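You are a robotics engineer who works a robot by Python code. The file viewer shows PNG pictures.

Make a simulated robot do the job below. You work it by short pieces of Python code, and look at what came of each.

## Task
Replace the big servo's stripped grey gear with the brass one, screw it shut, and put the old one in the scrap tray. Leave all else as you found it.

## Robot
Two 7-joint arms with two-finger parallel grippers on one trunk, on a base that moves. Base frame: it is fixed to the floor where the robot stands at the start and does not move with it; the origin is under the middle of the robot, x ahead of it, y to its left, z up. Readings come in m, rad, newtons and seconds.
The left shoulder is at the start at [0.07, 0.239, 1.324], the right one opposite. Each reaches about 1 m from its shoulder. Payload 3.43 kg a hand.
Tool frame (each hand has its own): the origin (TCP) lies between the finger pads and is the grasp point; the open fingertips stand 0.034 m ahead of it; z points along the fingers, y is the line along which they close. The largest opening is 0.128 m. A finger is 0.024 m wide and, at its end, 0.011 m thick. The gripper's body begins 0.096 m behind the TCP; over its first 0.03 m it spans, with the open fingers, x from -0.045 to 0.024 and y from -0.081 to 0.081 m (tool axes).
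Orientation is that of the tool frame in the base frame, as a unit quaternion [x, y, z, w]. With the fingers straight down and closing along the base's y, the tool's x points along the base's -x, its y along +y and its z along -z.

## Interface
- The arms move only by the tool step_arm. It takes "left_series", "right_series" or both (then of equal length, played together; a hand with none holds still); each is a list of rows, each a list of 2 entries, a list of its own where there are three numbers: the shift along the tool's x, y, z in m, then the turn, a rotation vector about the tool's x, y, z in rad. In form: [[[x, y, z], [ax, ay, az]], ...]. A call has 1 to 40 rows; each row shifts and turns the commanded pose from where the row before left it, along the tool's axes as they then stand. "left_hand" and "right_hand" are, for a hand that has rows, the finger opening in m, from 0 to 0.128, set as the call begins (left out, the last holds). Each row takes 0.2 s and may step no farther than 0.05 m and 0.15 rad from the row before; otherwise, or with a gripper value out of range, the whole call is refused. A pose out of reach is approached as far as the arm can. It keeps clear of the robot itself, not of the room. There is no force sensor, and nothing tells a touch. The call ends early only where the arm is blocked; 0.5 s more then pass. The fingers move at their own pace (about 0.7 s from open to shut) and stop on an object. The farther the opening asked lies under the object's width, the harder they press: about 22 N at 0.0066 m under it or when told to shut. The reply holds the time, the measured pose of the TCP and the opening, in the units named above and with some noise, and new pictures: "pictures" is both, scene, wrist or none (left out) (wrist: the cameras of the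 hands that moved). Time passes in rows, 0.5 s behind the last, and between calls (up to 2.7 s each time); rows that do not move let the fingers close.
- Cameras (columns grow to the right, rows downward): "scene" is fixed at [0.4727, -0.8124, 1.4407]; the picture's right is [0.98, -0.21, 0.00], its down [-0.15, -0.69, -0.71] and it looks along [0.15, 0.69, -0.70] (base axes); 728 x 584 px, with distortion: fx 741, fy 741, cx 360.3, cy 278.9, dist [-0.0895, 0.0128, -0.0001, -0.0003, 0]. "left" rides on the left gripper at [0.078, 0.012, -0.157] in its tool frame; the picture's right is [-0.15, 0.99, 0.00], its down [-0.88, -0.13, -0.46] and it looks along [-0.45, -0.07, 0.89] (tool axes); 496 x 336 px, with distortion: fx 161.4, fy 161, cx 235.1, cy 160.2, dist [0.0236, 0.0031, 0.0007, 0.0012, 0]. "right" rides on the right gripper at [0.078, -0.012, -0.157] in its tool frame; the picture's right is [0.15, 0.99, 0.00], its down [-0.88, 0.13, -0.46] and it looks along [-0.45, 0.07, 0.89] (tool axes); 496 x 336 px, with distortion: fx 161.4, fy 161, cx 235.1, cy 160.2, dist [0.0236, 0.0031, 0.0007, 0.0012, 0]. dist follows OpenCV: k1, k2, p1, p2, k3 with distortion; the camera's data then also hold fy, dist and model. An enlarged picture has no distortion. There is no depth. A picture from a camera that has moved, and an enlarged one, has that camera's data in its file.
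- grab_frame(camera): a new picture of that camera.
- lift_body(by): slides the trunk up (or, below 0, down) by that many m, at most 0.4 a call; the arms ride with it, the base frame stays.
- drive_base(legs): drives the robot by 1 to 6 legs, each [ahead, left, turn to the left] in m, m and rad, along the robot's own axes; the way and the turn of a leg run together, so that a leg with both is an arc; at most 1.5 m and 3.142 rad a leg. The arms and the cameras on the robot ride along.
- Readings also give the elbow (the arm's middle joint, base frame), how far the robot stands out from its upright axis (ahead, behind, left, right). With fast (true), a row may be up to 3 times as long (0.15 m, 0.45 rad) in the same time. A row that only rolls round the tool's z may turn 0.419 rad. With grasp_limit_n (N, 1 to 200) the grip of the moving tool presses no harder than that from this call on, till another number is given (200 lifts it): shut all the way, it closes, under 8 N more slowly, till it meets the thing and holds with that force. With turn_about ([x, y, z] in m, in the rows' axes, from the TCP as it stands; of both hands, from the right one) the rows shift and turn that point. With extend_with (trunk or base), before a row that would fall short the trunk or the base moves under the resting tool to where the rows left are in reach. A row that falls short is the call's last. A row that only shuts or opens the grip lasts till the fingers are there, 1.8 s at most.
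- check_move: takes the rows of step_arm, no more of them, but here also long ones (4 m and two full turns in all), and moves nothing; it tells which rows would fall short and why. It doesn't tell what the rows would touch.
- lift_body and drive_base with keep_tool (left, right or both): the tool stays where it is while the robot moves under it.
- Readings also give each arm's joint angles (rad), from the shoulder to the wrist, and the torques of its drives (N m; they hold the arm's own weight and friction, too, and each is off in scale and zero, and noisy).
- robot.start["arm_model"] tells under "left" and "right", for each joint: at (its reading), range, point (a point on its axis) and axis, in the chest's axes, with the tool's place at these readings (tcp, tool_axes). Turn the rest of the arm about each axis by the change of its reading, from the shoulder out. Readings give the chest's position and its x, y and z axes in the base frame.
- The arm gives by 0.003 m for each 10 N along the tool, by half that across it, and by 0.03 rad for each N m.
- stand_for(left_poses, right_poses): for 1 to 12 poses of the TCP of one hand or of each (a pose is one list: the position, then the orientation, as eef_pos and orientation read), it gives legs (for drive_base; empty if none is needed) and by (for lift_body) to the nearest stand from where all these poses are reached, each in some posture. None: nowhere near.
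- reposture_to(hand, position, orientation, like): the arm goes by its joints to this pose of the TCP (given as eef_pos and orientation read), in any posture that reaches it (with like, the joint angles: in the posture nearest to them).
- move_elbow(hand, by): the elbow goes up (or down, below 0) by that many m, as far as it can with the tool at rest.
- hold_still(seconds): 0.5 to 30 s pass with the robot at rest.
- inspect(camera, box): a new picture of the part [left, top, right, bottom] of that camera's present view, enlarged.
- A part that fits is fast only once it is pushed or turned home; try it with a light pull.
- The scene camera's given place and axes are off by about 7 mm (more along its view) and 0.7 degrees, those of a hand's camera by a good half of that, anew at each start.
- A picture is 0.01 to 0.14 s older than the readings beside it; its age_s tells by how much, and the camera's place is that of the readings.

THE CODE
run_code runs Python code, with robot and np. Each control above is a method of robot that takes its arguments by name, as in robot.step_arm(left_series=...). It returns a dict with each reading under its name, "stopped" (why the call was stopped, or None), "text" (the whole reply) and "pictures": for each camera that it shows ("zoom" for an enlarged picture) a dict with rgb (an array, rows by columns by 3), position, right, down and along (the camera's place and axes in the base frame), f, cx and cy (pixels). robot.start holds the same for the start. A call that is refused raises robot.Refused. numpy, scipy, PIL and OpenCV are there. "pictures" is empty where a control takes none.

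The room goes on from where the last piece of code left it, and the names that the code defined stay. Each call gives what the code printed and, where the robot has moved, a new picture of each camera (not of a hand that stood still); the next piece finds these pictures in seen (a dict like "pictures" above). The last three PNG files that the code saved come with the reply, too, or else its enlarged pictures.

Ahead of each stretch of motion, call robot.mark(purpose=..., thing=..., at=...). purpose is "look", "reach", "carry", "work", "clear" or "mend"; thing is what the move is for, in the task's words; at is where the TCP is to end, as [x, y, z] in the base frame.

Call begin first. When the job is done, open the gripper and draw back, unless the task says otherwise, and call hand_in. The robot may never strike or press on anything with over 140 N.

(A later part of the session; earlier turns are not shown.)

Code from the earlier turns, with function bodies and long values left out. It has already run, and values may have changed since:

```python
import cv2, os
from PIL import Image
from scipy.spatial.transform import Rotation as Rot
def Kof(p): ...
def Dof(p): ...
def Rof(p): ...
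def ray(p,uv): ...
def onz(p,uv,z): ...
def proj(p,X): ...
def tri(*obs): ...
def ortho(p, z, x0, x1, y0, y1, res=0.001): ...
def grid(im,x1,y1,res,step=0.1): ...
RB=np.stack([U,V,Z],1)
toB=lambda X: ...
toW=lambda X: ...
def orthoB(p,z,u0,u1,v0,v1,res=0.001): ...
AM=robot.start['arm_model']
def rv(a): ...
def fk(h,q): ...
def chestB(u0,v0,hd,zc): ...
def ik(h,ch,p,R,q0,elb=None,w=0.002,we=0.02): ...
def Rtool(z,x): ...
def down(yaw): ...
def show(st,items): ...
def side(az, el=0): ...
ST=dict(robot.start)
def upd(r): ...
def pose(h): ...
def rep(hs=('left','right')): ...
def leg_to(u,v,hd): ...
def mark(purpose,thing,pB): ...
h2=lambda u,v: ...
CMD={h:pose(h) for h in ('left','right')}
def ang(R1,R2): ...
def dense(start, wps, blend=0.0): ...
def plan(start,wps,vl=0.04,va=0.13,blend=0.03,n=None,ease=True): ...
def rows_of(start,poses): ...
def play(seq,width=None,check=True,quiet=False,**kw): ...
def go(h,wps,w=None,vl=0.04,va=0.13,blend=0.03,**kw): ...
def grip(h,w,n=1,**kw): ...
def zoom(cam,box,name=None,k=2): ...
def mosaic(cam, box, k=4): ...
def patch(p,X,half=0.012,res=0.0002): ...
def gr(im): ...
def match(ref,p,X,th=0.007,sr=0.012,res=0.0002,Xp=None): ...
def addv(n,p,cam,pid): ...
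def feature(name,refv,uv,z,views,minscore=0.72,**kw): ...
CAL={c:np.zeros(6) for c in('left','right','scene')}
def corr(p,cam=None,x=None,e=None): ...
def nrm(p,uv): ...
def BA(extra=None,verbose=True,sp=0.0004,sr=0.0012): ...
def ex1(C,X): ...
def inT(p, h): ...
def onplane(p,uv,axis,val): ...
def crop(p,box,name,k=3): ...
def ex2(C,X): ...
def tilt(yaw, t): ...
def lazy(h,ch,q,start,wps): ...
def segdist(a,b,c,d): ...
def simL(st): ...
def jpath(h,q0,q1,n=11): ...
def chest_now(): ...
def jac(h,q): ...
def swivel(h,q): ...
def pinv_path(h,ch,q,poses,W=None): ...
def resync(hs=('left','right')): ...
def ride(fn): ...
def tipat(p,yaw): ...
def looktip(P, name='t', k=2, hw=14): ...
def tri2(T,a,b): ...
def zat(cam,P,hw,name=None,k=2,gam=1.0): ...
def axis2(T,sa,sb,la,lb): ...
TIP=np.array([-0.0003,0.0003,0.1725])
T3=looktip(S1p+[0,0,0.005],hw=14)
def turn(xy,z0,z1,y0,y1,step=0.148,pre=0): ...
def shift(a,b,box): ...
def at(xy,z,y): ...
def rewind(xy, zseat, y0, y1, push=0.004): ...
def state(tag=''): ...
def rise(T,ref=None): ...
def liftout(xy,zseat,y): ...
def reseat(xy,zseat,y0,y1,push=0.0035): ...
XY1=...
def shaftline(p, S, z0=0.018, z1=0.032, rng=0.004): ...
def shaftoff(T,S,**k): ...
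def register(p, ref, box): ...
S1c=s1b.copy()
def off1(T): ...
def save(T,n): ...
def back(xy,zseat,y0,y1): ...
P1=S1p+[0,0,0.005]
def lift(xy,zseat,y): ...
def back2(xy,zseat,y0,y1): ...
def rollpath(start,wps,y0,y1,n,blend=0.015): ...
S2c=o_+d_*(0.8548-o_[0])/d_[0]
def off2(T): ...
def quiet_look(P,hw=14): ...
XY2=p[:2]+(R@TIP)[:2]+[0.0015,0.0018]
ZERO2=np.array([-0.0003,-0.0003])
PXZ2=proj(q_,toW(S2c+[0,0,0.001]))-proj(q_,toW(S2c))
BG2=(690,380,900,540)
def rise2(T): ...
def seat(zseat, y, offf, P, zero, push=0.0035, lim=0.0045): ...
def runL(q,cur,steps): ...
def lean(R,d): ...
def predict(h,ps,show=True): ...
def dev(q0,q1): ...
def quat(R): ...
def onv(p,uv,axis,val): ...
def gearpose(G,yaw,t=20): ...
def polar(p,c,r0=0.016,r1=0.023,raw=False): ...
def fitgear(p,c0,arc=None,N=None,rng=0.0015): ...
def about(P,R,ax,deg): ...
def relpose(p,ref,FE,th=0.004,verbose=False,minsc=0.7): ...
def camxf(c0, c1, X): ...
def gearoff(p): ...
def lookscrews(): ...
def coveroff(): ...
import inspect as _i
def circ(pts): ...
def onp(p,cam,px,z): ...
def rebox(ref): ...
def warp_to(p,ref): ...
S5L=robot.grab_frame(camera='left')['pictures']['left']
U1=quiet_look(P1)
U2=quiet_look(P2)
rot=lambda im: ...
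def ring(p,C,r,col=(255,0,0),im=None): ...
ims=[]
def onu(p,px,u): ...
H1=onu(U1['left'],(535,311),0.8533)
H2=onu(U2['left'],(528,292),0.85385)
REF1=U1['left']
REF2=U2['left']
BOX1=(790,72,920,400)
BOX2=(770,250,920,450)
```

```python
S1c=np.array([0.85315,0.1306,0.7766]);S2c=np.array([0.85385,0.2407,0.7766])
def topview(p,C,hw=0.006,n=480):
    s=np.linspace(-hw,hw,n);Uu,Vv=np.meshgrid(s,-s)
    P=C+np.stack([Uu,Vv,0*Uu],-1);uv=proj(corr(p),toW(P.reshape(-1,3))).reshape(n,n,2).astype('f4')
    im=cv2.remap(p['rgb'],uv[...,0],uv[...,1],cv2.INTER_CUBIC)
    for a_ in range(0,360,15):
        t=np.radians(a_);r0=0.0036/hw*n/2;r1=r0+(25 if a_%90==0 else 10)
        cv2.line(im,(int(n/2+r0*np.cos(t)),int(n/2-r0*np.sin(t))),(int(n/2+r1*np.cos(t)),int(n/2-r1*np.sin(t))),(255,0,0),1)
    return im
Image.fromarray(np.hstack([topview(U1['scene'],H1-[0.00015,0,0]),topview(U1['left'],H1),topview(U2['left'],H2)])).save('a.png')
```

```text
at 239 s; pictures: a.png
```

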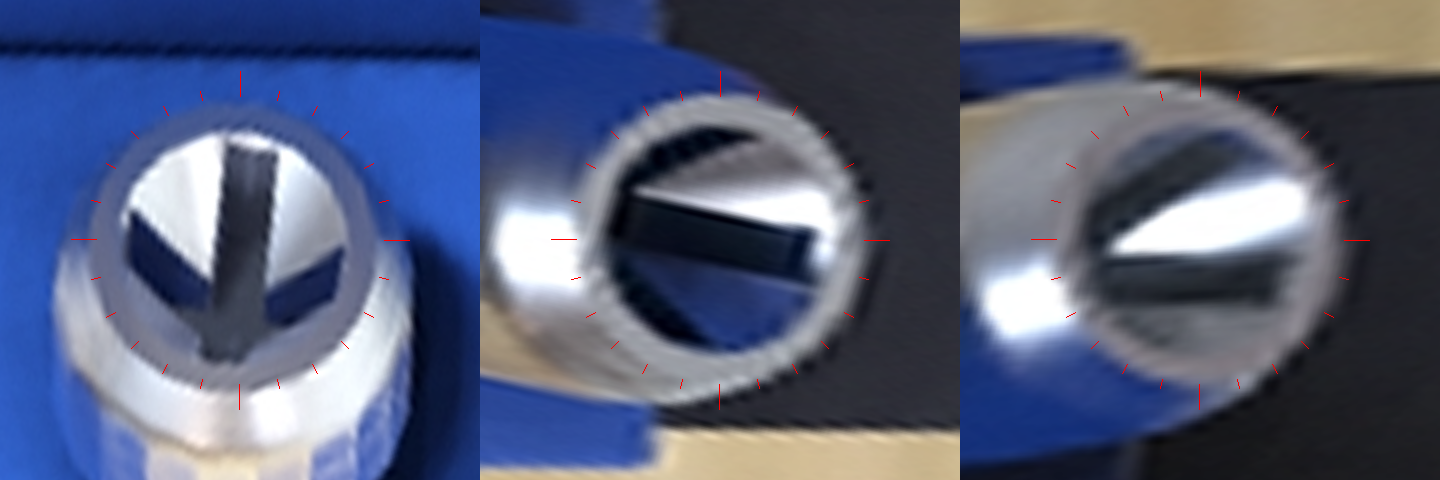

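```python
resync(('right',))
p,R=CMD['right'];y_now=np.degrees(np.arctan2(-R[1,0],-R[0,0]))%360;print(y_now,AM['right']['range'])
for nm in('T3','To','Ti','Te'):
    st=globals()[nm]['scene']['st'];R_=RB.T@Rot.from_quat(st['right_orientation']).as_matrix()
    print(nm,round(np.degrees(np.arctan2(-R_[1,0],-R_[0,0]))),st['right_joint angles'],st['right_joint torques'][6])
for y1 in (255,250):
    tgt=at(XY1,0.9575,y1)
    ps=plan(CMD['right'],[(np.array([0.84,0.06,0.985]),down(y1)),(np.array([tgt[0][0],tgt[0][1],0.972]),down(y1)),tgt],blend=0.02,vl=0.045)
    predict('right',ps);print(len(ps),robot.check_move(right_series=rows_of(CMD['right'],ps))['text'][:300])
```

```text
221.41002607271363 [[-1.15192, 2.96706], [-0.40143, 2.56563], [-2.56563, 2.56563], [0.03491, 2.51327], [-2.86234, 2.86234], [-2.00713, 2.00713], [-3.00197, 3.00197]]
T3 -88 [1.016, -0.094, -1.389, 1.3, 0.976, -1.623, 2.869] -0.07
To -110 [1.405, -0.124, -1.943, 1.328, 1.489, -1.196, -2.852] -0.05
Ti -88 [1.269, -0.4, -1.822, 0.873, 1.436, -1.292, 2.873] -0.02
Te -116 [1.281, -0.407, -1.833, 0.869, 1.452, -1.292, -2.927] -0.04
right end [ 1.35 -0.12 -1.87  1.29  1.43 -1.26 -2.98] sw 97 margins [1.47 0.28 0.55 0.27 1.43 0.74 0.02] elbow v max -0.183 end [ 0.79 -0.18  1.3 ]
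13 every row is in reach
right end [ 1.35 -0.12 -1.86  1.29  1.42 -1.26 -2.89] sw 96 margins [1.47 0.28 0.55 0.27 1.43 0.73 0.11] elbow v max -0.183 end [ 0.79 -0.18  1.3 ]
13 every row is in reach
at 239 s; pictures: scene
```

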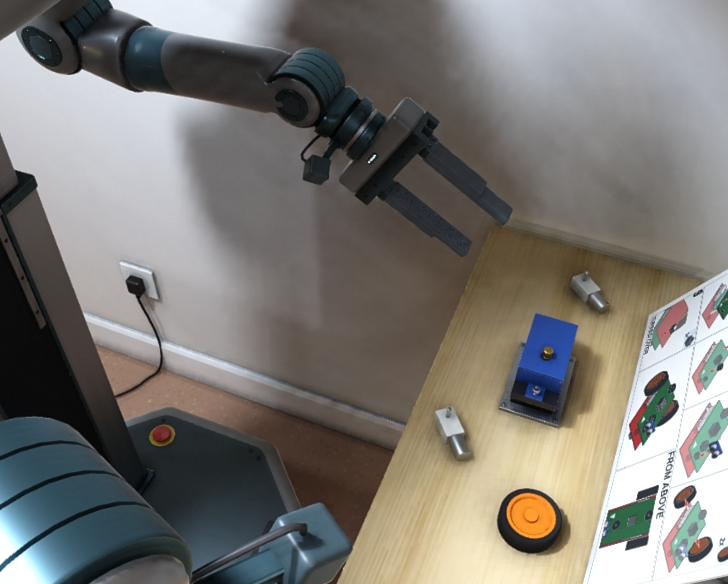

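```python
Y0=252
tgt=at(XY1,0.9575,Y0)
ps=plan(CMD['right'],[(np.array([0.84,0.07,0.982]),down(Y0)),(np.array([tgt[0][0],tgt[0][1],0.970]),down(Y0)),tgt],blend=0.02,vl=0.045)
mark('reach','first cover screw',at(XY1,0.950,Y0)[0])
play({'right':ps})
T=quiet_look(P1);save(T,'h');print(off1(T));state()
```

```text
right rows 13 err mm [ 2.  -0.4  0. ] rot [ 0.0036 -0.0052 -0.0025]
t 242.7 stopped None
right p [0.8556 0.1311 0.9575] z [ 0.005  0.004 -1.   ] x [0.311 0.95  0.005] w 0.029 elb [ 0.793 -0.183  1.3  ] 
   q [1.356, -0.11, -1.861, 1.318, 1.415, -1.26, -2.904] tau [26.37, -1.14, 9.5, -0.07, -0.07, 0.12, -0.06]
(array([0.0028, 0.0028]), [5.9, 6.0], (array([ -7.99, -51.58]), 0.9))
 t 242.7 tip [0.8567 0.1314 0.785 ] z 0.9575 give 0.0 yawerr -0.002 q7 -2.904 tau [26.37, -1.14, 9.5, -0.07, -0.07, 0.12, -0.06]
at 243 s; pictures: scene, right, hscene.png, hleft.png
```

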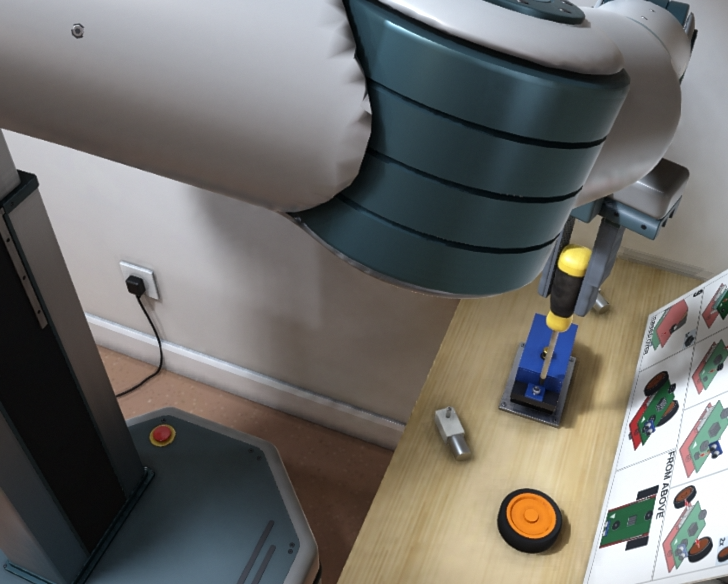

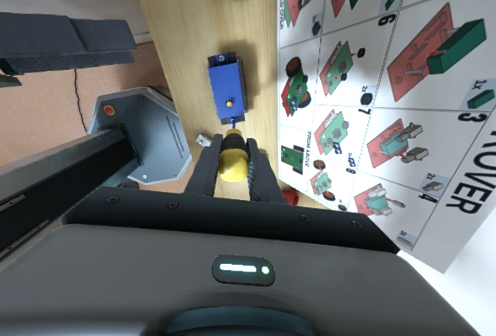

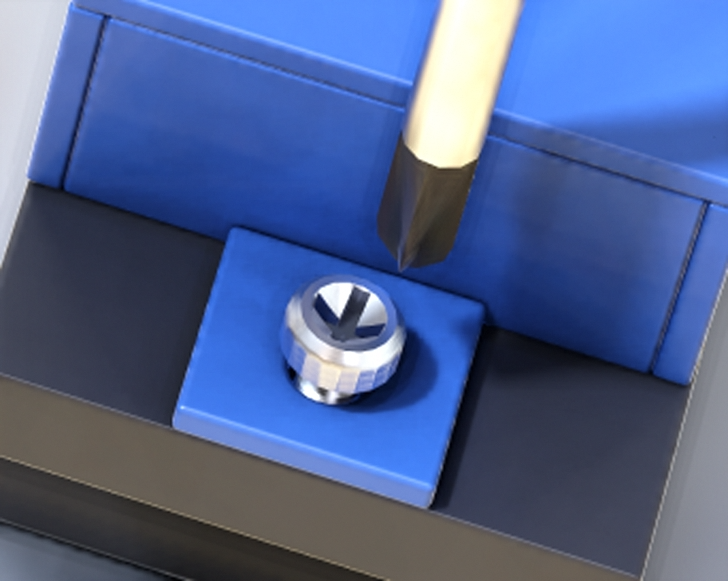

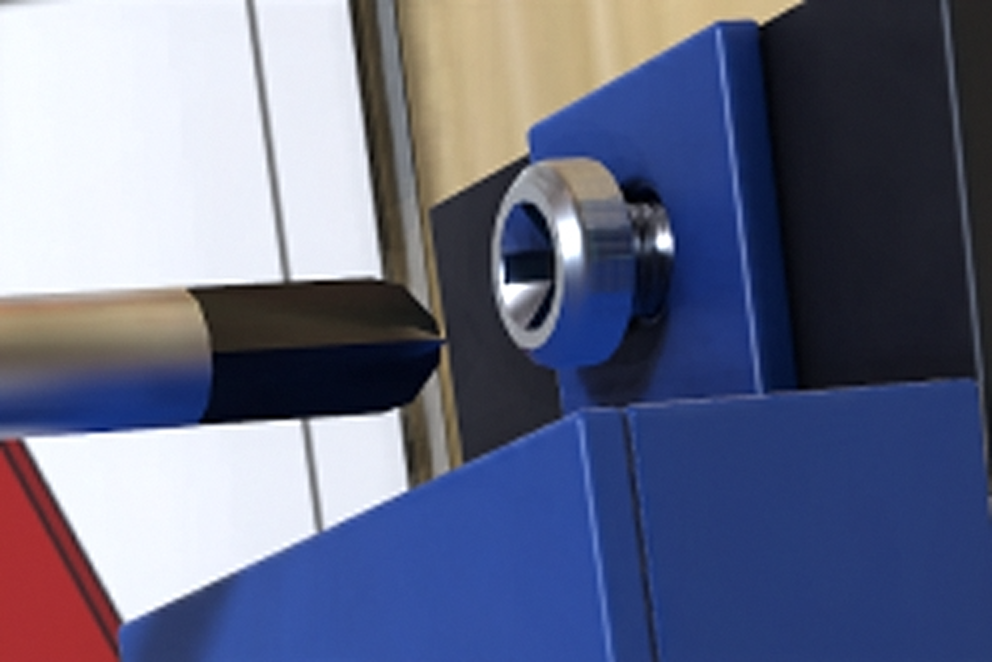

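```python
o=off1(T)[0]
c=CMD['right'][0];xy=c[:2]+(CMD['right'][1]@(TIP*[1,1,0]))[:2]-o*0.9
play({'right':[at(xy,0.9565,Y0),at(xy,0.9545,Y0)]},quiet=True)
T=quiet_look(P1);save(T,'h');print(off1(T));state();print(xy)
```

```text
(array([ 0.0009, -0.0018]), [5.7, 6.05], (array([ -4.09, -22.63]), 0.89))
 t 243.5 tip [0.855  0.1294 0.7813] z 0.9538 give -0.7 yawerr -0.002 q7 -2.897 tau [25.88, -1.57, 9.06, -0.5, -0.19, 0.18, -0.05]
[0.8513 0.1287]
at 243 s; pictures: scene, right, hscene.png, hleft.png
```

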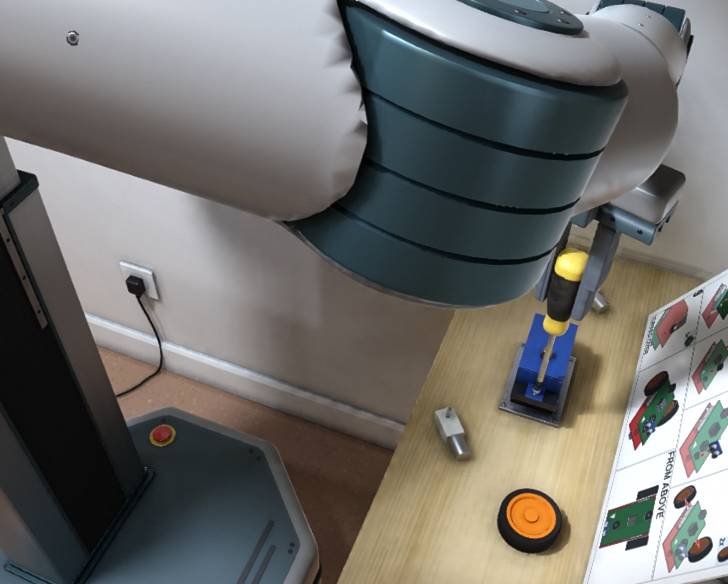

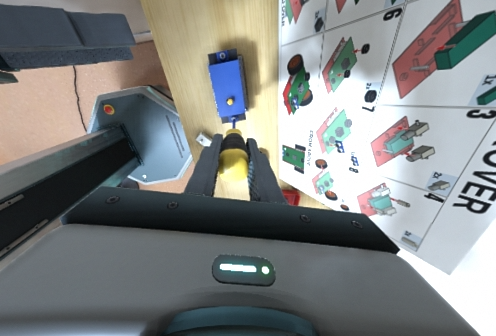

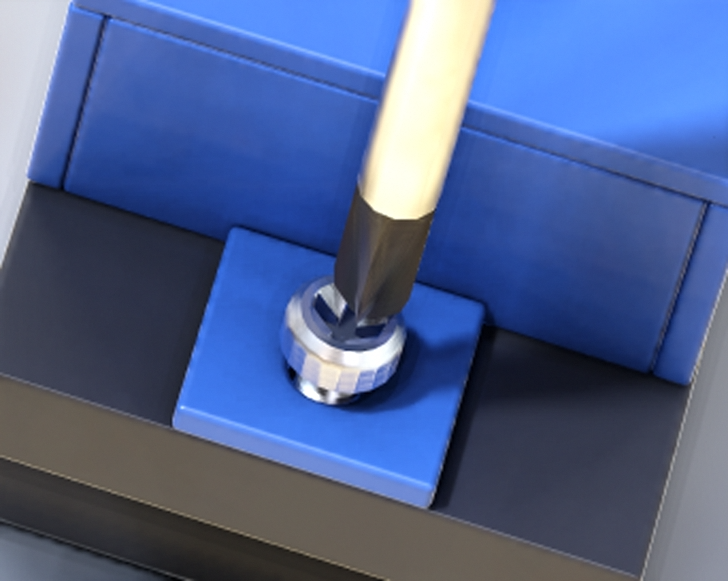

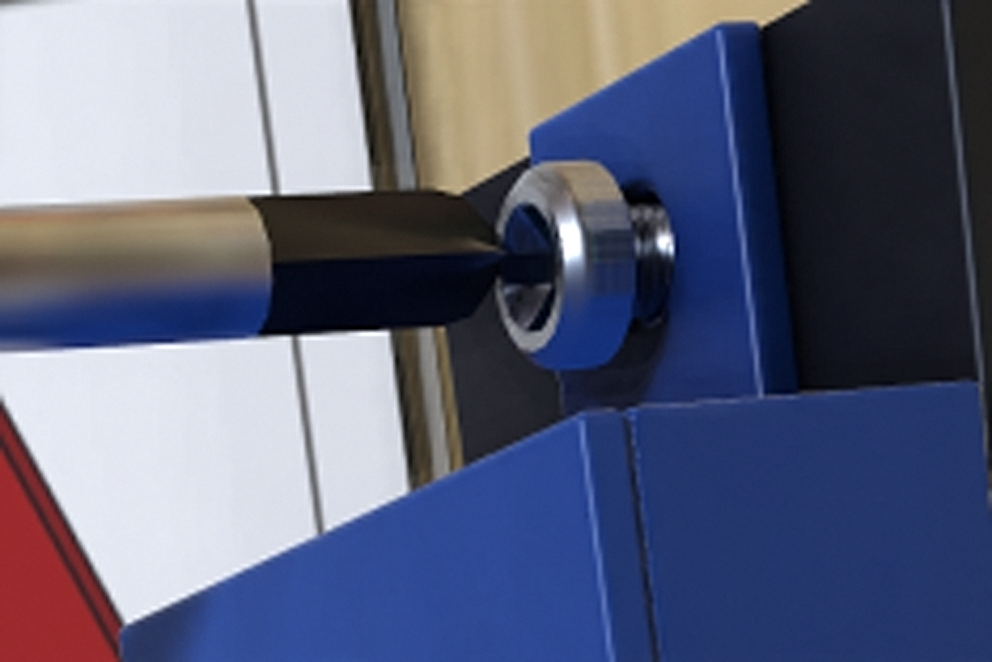

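```python
BOX1=(560,420,810,560);BOX2=(690,330,921,450)
print(off1(T))
S5L_b=S5L
```

```text
(array([ 0.0009, -0.0009]), [5.7, 6.05], (array([ -8.46, -45.03]), 0.82))
at 243 s; pictures: none, as the robot has not moved
```

```python
xy=xy-np.array([0.0009,-0.0006])
play({'right':[at(xy,0.9535,Y0),at(xy,0.9515,Y0),at(xy,0.9495,Y0),at(xy,0.9475,Y0)]},quiet=True)
T=quiet_look(P1);save(T,'h');print(off1(T));state();print(xy);rise(T)
```

```text
(array([-0., -0.]), [5.65, 6.15], (array([ -9.01, -47.35]), 0.85))
 t 244.4 tip [0.8539 0.1301 0.7777] z 0.9502 give 2.7 yawerr -0.002 q7 -2.901 tau [24.05, -0.77, 8.66, -0.74, -0.19, 0.24, -0.03]
[0.8504 0.1293]
head up mm 3.19 (array([  8.27, -25.01]), 0.91) tab -0.19 (array([-3.8 ,  0.53]), 0.97)
at 244 s; pictures: scene, right, hscene.png, hleft.png
```

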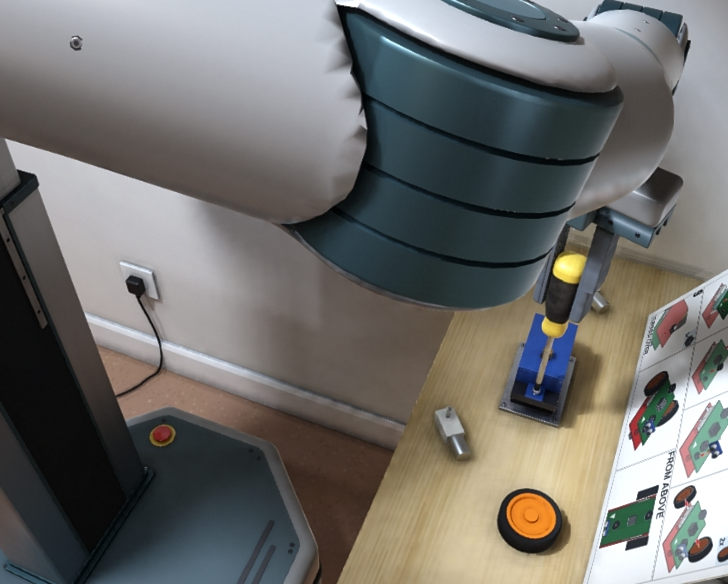

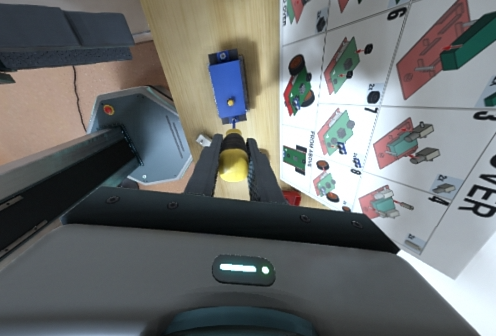

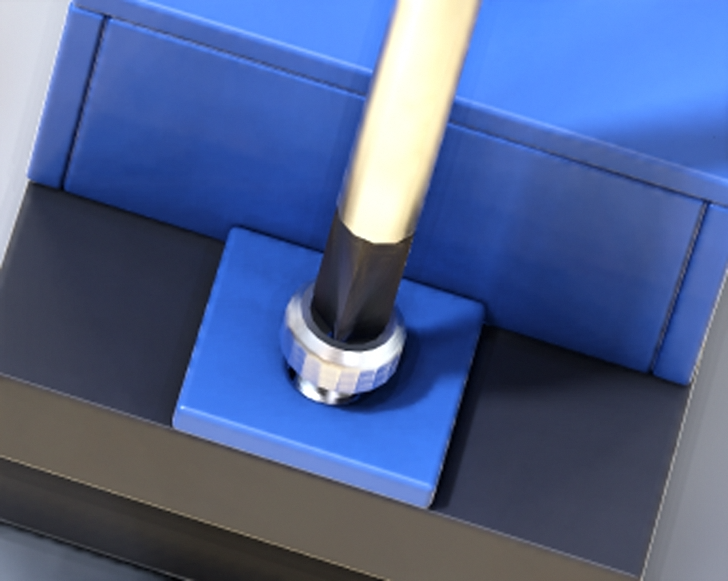

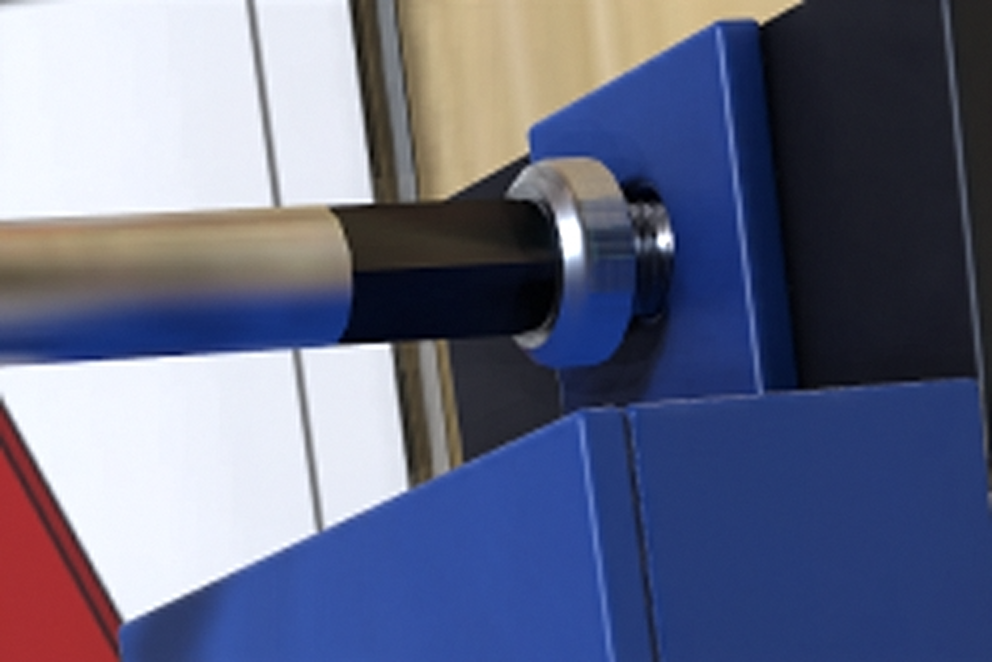

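```python
mark('work','first cover screw',at(XY1,0.9493,-86)[0])
play({'right':turn(xy,0.9470,0.9461,Y0,-86)},quiet=True)
T=quiet_look(P1);save(T,'h');print(off1(T));state();rise(T)
```

```text
(array([-0.0002, -0.0001]), [5.8, 6.15], (array([ -9.81, -42.65]), 0.87))
 t 253.0 tip [0.8531 0.13   0.7762] z 0.9487 give 2.6 yawerr 0.001 q7 2.773 tau [21.08, -5.16, 6.46, 3.07, -0.39, 0.32, 0.05]
head up mm 2.44 (array([  6.56, -19.05]), 0.9) tab -0.19 (array([-3.78,  0.52]), 0.97)
at 253 s; pictures: scene, right, hscene.png, hleft.png
```

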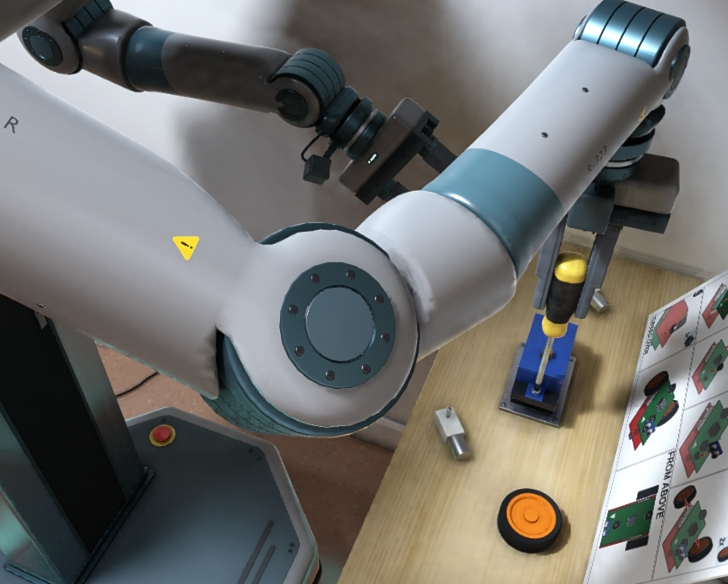

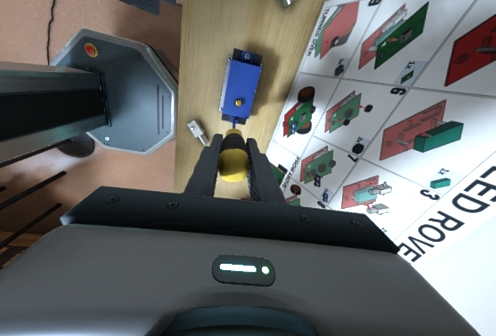

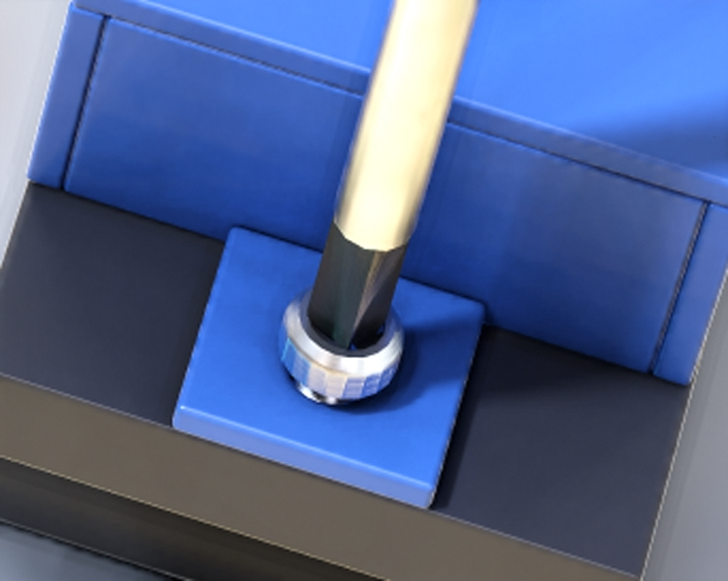

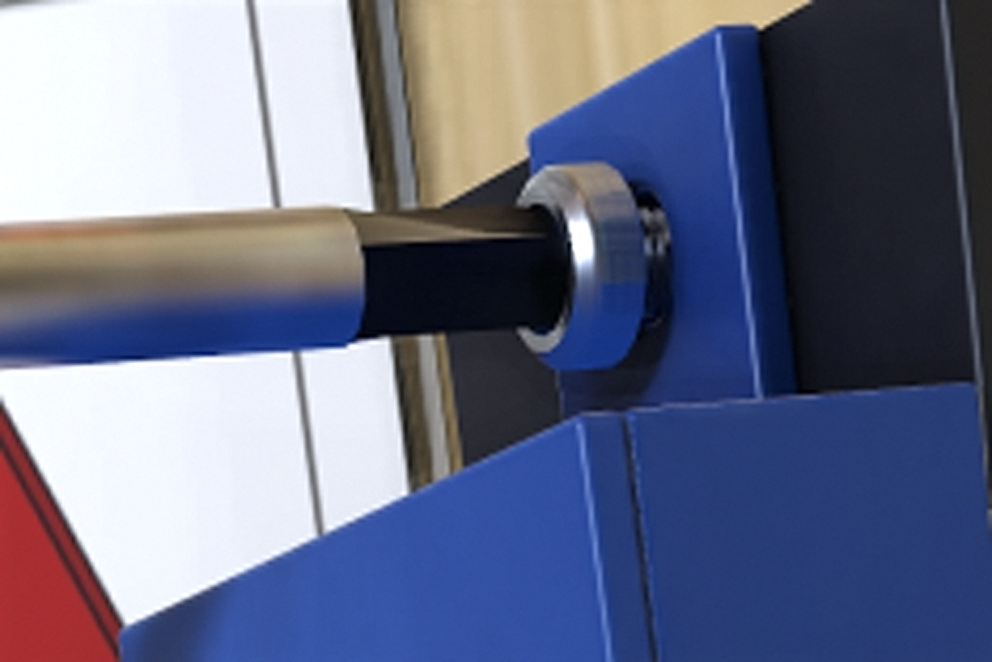

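```python
print(ST["right joints allow a turn about the tool's z of"],ST['right_joint angles'])
for y in (-100,-110,-120,-130):
    ps=turn(xy,0.9461,0.9460,-86,y);print(y,robot.check_move(right_series=rows_of(CMD['right'],ps))['text'][:260]);predict('right',ps)
```

```text
[0.524, -5.934] [0.929, -0.117, -1.255, 1.314, 0.84, -1.723, 2.773]
-100 every row is in reach
right end [ 0.89 -0.12 -1.21  1.31  0.8  -1.74  2.98] sw 49 margins [2.05 0.28 1.33 1.21 2.04 0.27 0.02] elbow v max -0.18 end [ 0.72 -0.18  1.15]
-110 every row is in reach
right end [ 0.87 -0.13 -1.18  1.31  0.76 -1.76  3.13] sw 46 margins [ 2.03  0.27  1.34  1.21  2.05  0.25 -0.13] elbow v max -0.177 end [ 0.71 -0.18  1.14]
-120 right hand would fall short: row 5 (row 5: the arm would meet the robot's body; short by 0.0 m and 0.052 rad; another posture of the arm reaches the last pose; with extend_with the robot looks for a place from which the rows are in reach)
right end [ 0.85 -0.14 -1.15  1.3   0.73 -1.78  3.29] sw 44 margins [ 2.    0.26  1.33  1.21  2.04  0.23 -0.29] elbow v max -0.173 end [ 0.71 -0.17  1.14]
-130 right hand would fall short: row 5, 6 (row 5: the arm would meet the robot's body; short by 0.0 m and 0.087 rad; another posture of the arm reaches the last pose; with extend_with the robot looks for a place from which the rows are in reach)
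right end [ 0.83 -0.15 -1.11  1.3   0.69 -1.8   3.44] sw 41 margins [ 1.98  0.25  1.33  1.21  2.04  0.21 -0.44] elbow v max -0.17 end [ 0.7  -0.17  1.13]
at 253 s; pictures: scene
```

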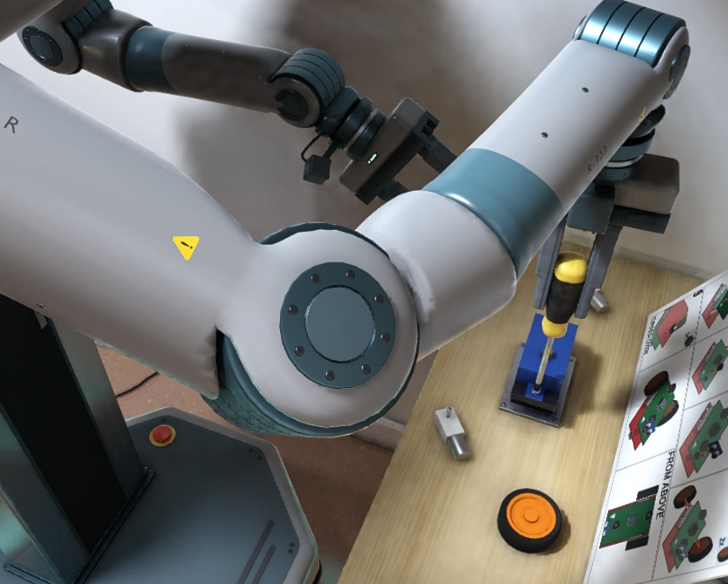

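```python
Z0=np.zeros(2)
def cycle(xy,zs,yl,y0,y1,offf,P,push=0.0032,risef=None):
    back(xy,zs,yl,y0)
    n=seat(zs,y0,offf,P,Z0,push=push)
    if n is None: print('NOT SEATED');return None,zs
    dz=0.0008*(y0-y1)/360
    play({'right':turn(n,zs-push,zs-push-dz,y0,y1)},quiet=True)
    T=quiet_look(P);save(T,'h');print(offf(T));state('end');(risef or rise)(T)
    return n,zs-dz
xy_,zs=cycle(xy,0.9493,-86,184,-86,off1,P1)
if xy_ is not None: xy=xy_
```

```text
hover off mm [0.15 0.33] [5.7, 5.8] 0.81 z 0.9577 aim drift [3.7 1.4 1.4]
  in t 257.4 tip [0.8528 0.1302 0.7773] z 0.9498 give 3.7 yawerr 0.001 q7 -1.74 tau [21.46, -1.71, 6.21, -0.57, -0.3, 0.09, -0.04]
  seated off mm [-0.15 -0.17]
(array([ 0.0002, -0.0001]), [5.75, 6.1], (array([ -5.06, -38.52]), 0.89))
end t 264.4 tip [0.8529 0.1304 0.7773] z 0.9498 give 4.3 yawerr 0.001 q7 2.759 tau [19.86, -5.35, 5.46, 2.92, -0.27, 0.24, 0.02]
head up mm 1.83 (array([  4.88, -14.3 ]), 0.92) tab -0.19 (array([-3.77,  0.54]), 0.97)
at 264 s; pictures: scene, hscene.png, hleft.png
```

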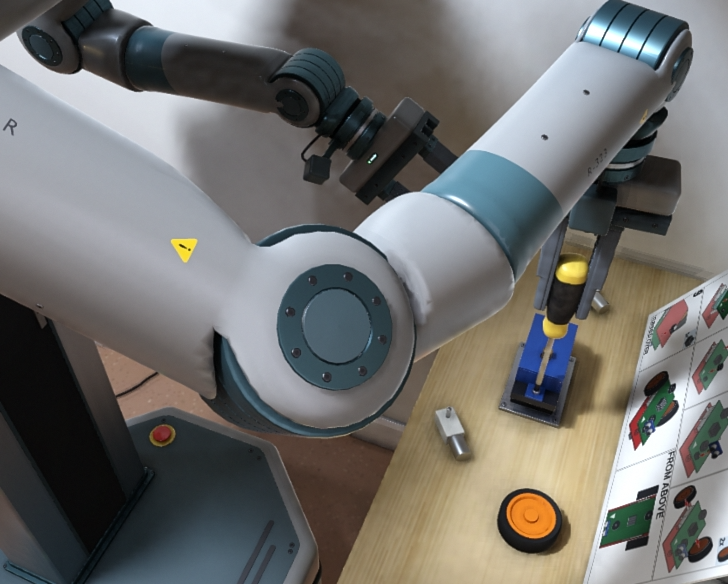

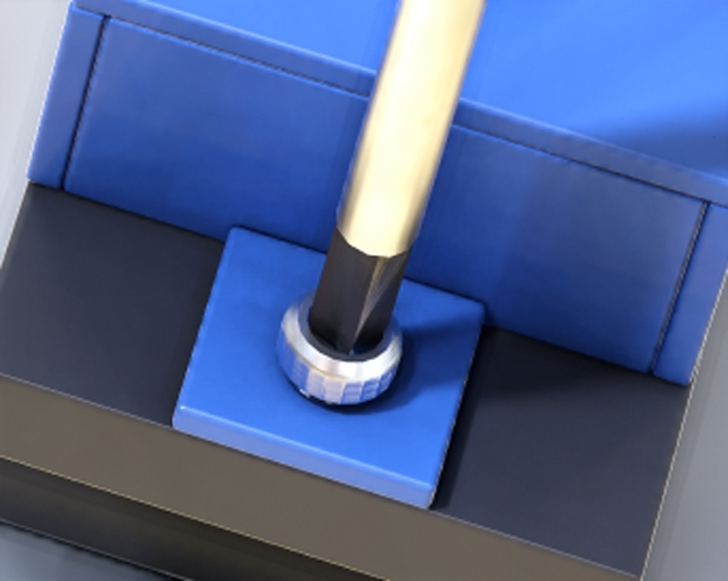

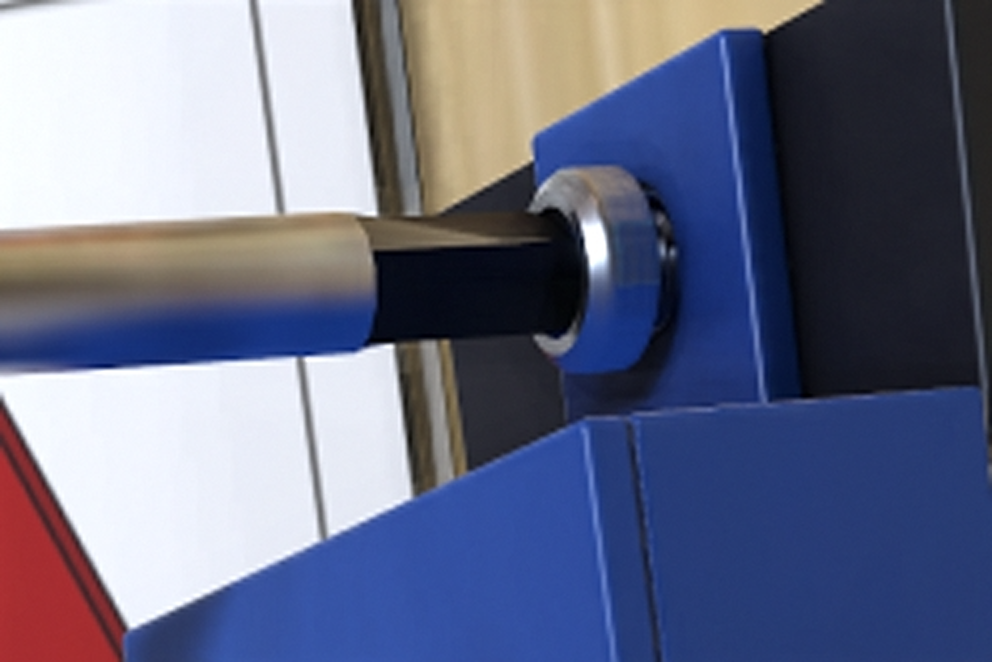

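```python
for k in range(2):
    xy_,zs=cycle(xy,zs,-86,184,-86,off1,P1)
    if xy_ is None: break
    xy=xy_
print(zs)
```

```text
hover off mm [ 0.47 -0.5 ] [5.75, 6.0] 0.86 z 0.9555 aim drift [-0.2 -1.3 -0.2]
  in t 268.9 tip [0.8537 0.1316 0.7757] z 0.9482 give 2.7 yawerr 0.001 q7 -1.74 tau [23.11, -2.07, 8.06, -0.2, -0.19, 0.36, -0.04]
  seated off mm [-0.22  0.25]
(array([0.0001, 0.0001]), [5.75, 6.15], (array([-10.26, -49.9 ]), 0.83))
end t 275.8 tip [0.8544 0.1308 0.7759] z 0.9484 give 3.5 yawerr -0.004 q7 2.756 tau [21.05, -4.94, 6.33, 3.75, -0.32, 0.24, 0.0]
head up mm 1.24 (array([ 3.56, -9.63]), 0.93) tab -0.19 (array([-3.79,  0.52]), 0.97)
  hover off mm [1.43 0.36] [5.65, 5.95] 0.82 z 0.9559 aim drift [0.4 0.4 0.8]
  in t 280.8 tip [0.8522 0.1309 0.7774] z 0.9499 give 5.0 yawerr -0.01 q7 -1.728 tau [22.85, -1.93, 6.91, -0.29, -0.21, 0.27, 0.02]
  seated off mm [-0.07  0.12]
NOT SEATED
0.9480999999999999
at 281 s; pictures: scene, right, hscene.png, hleft.png
```

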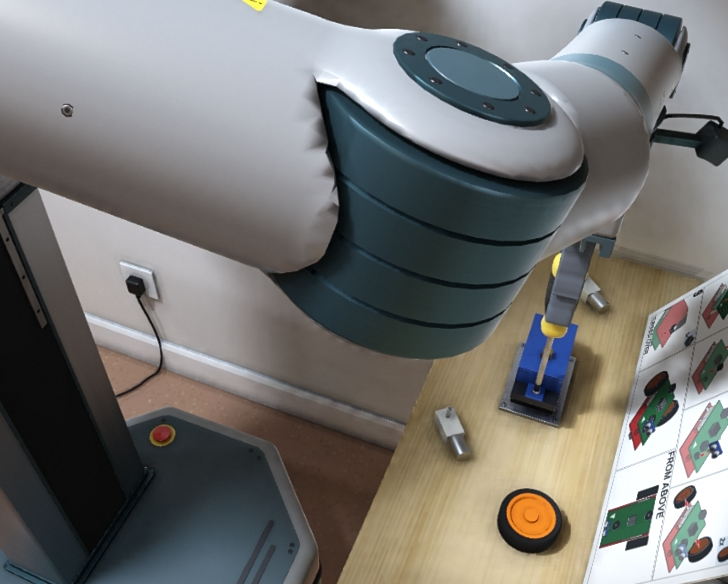

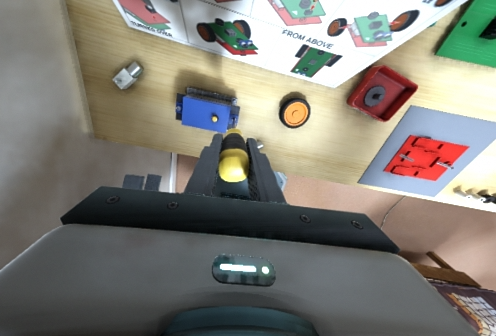

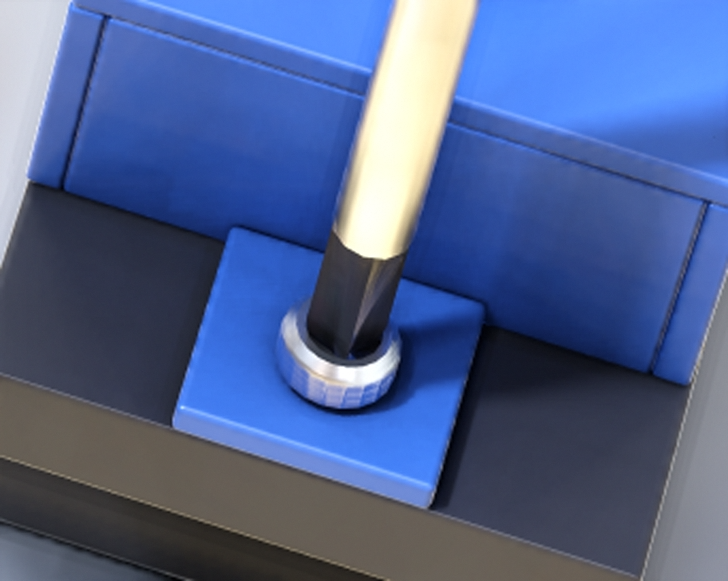

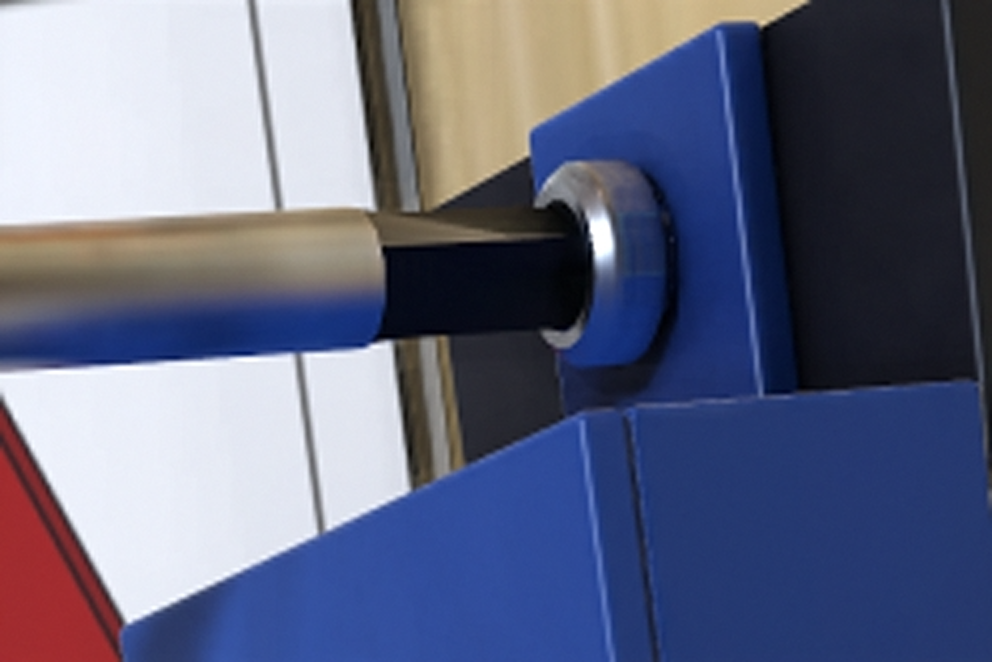

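```python
src=_i.getsource(seat).replace('zseat+0.0016','zseat+0.0025');exec(src)
c=CMD['right'];xy=c[0][:2]+(c[1]@(TIP*[1,1,0]))[:2]
play({'right':turn(xy,c[0][2],c[0][2]-0.0006,184,-86)},quiet=True);zs-=0.0006
T=quiet_look(P1);save(T,'h');print(off1(T));state('end');rise(T)
```

```text
(array([-0.    ,  0.0001]), [5.8, 6.1], (array([-10.65, -46.35]), 0.85))
end t 287.7 tip [0.8539 0.1302 0.7754] z 0.9479 give 3.6 yawerr -0.002 q7 2.745 tau [20.51, -5.69, 5.68, 3.65, -0.25, 0.13, 0.01]
head up mm 0.62 (array([ 1.68, -4.86]), 0.95) tab -0.19 (array([-3.79,  0.51]), 0.97)
at 288 s; pictures: scene, right, hscene.png, hleft.png
```

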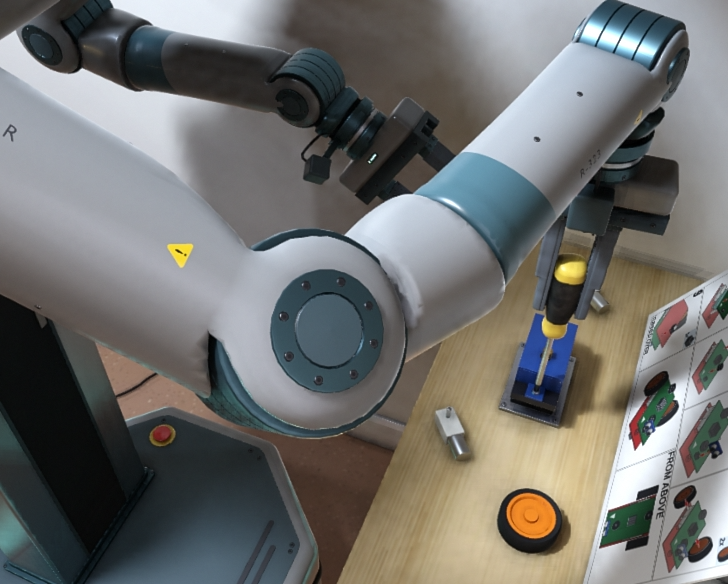

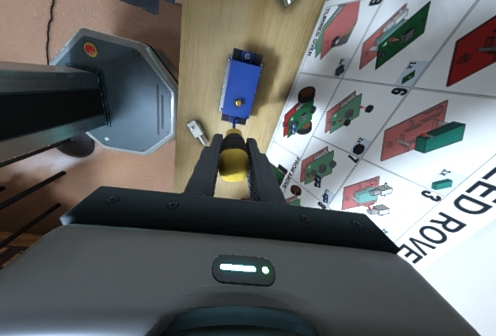

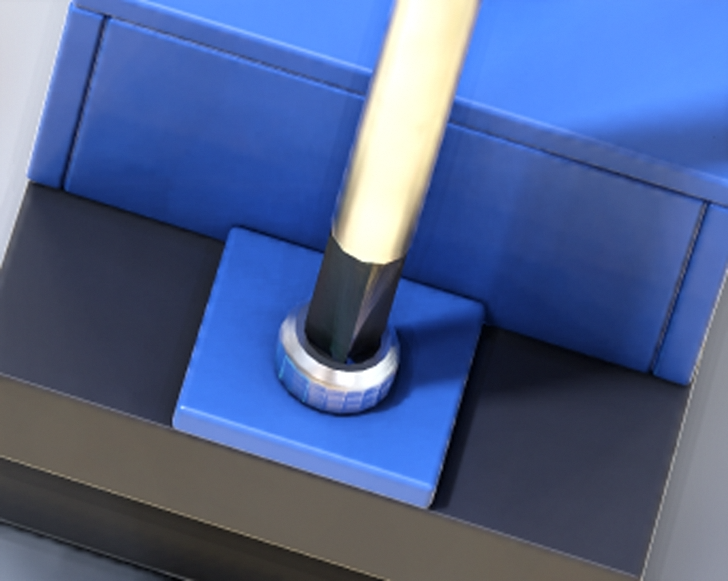

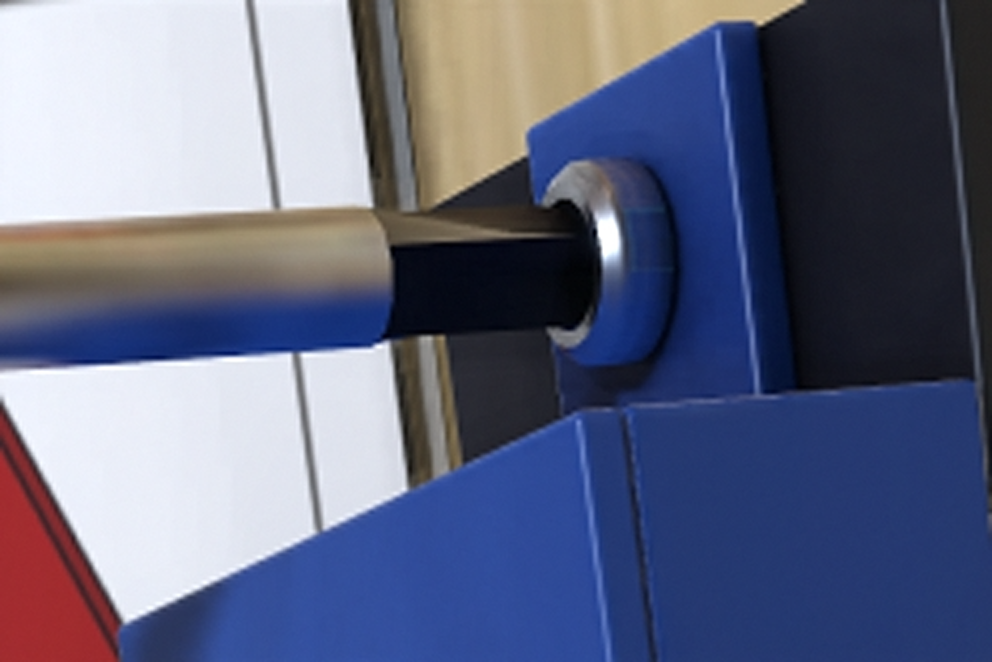

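```python
xy_,zs=cycle(xy,zs,-86,184,-70,off1,P1,push=0.0038)
if xy_ is not None: xy=xy_
print(zs)
```

```text
hover off mm [ 0.12 -0.46] [5.75, 6.05] 0.84 z 0.9565 aim drift [-0.2  0.2  2. ]
  in t 292.6 tip [0.8535 0.1301 0.7757] z 0.9482 give 4.5 yawerr -0.008 q7 -1.731 tau [20.27, -2.51, 6.56, -0.3, -0.12, 0.69, -0.07]
  seated off mm [-0.12  0.33]
(array([0.    , 0.0001]), [5.6, 6.15], (array([ -7.63, -39.92]), 0.82))
end t 299.0 tip [0.8548 0.1312 0.7752] z 0.9477 give 4.6 yawerr 0.0 q7 2.484 tau [18.18, -5.28, 4.9, 2.02, -0.18, 0.88, 0.07]
head up mm 0.02 (array([-0.13, -0.24]), 0.94) tab -0.19 (array([-3.78,  0.54]), 0.97)
0.9469355555555554
at 299 s; pictures: scene, right, hscene.png, hleft.png
```

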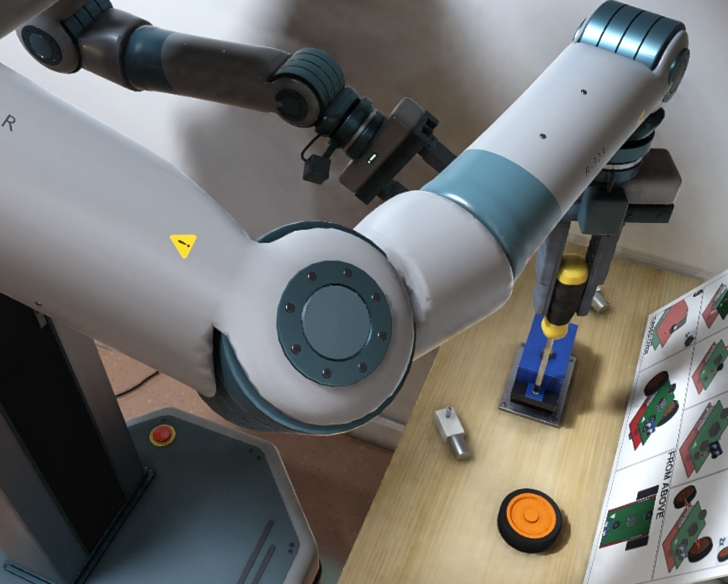

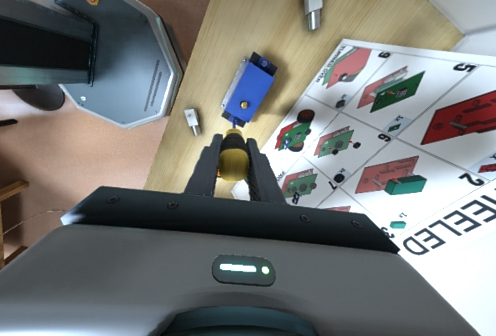

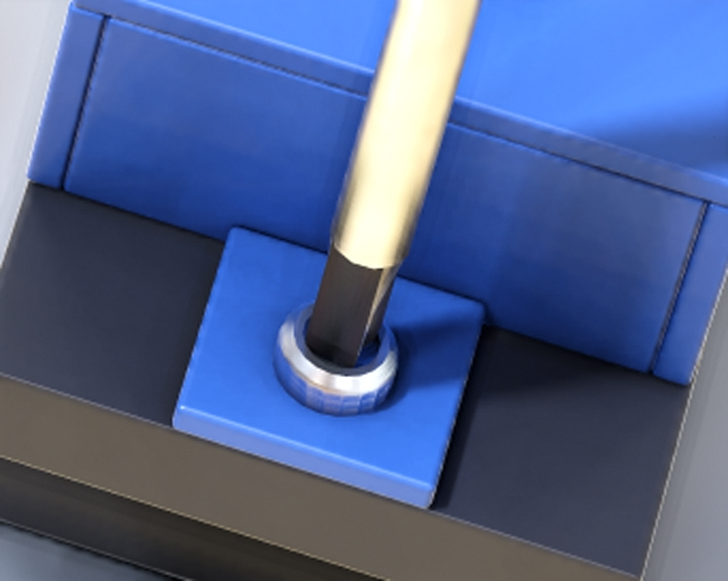

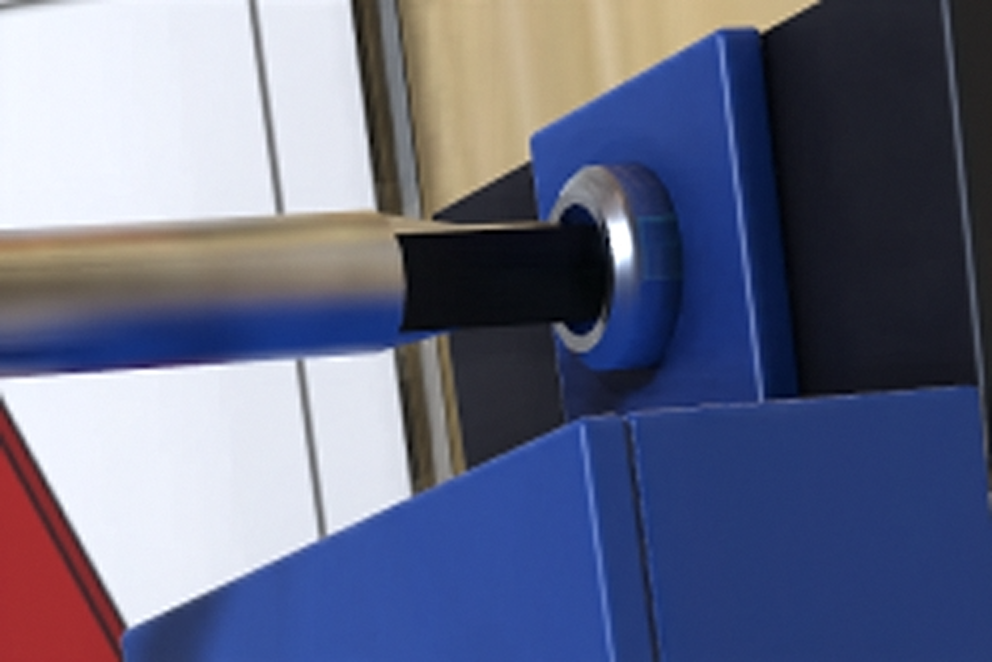

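```python
def tau7(n=6):
    v=[robot.grab_frame(camera='right').get('right_joint torques',[np.nan]*7)[6] for _ in range(n)];return np.round(v,2),round(float(np.mean(v)),3)
print(tau7())
Tprev=T
z=CMD['right'][0][2]
play({'right':turn(xy,z,z-0.0001,-70,-87,step=0.1)},quiet=True)
T=quiet_look(P1);save(T,'h');print(off1(T));state('end');rise(T);print(tau7())
```

```text
(array([nan, nan, nan, nan, nan, nan]), nan)
(array([0.    , 0.0001]), [5.75, 6.1], (array([ -8.07, -42.19]), 0.87))
end t 300.1 tip [0.8547 0.131  0.7752] z 0.9477 give 4.7 yawerr -0.002 q7 2.754 tau [18.4, -5.76, 5.07, 2.63, -0.2, 0.6, 0.01]
head up mm 0.02 (array([-0.05, -0.18]), 0.97) tab -0.2 (array([-3.7 ,  0.67]), 0.97)
(array([nan, nan, nan, nan, nan, nan]), nan)
at 300 s; pictures: scene, right, hscene.png, hleft.png
```

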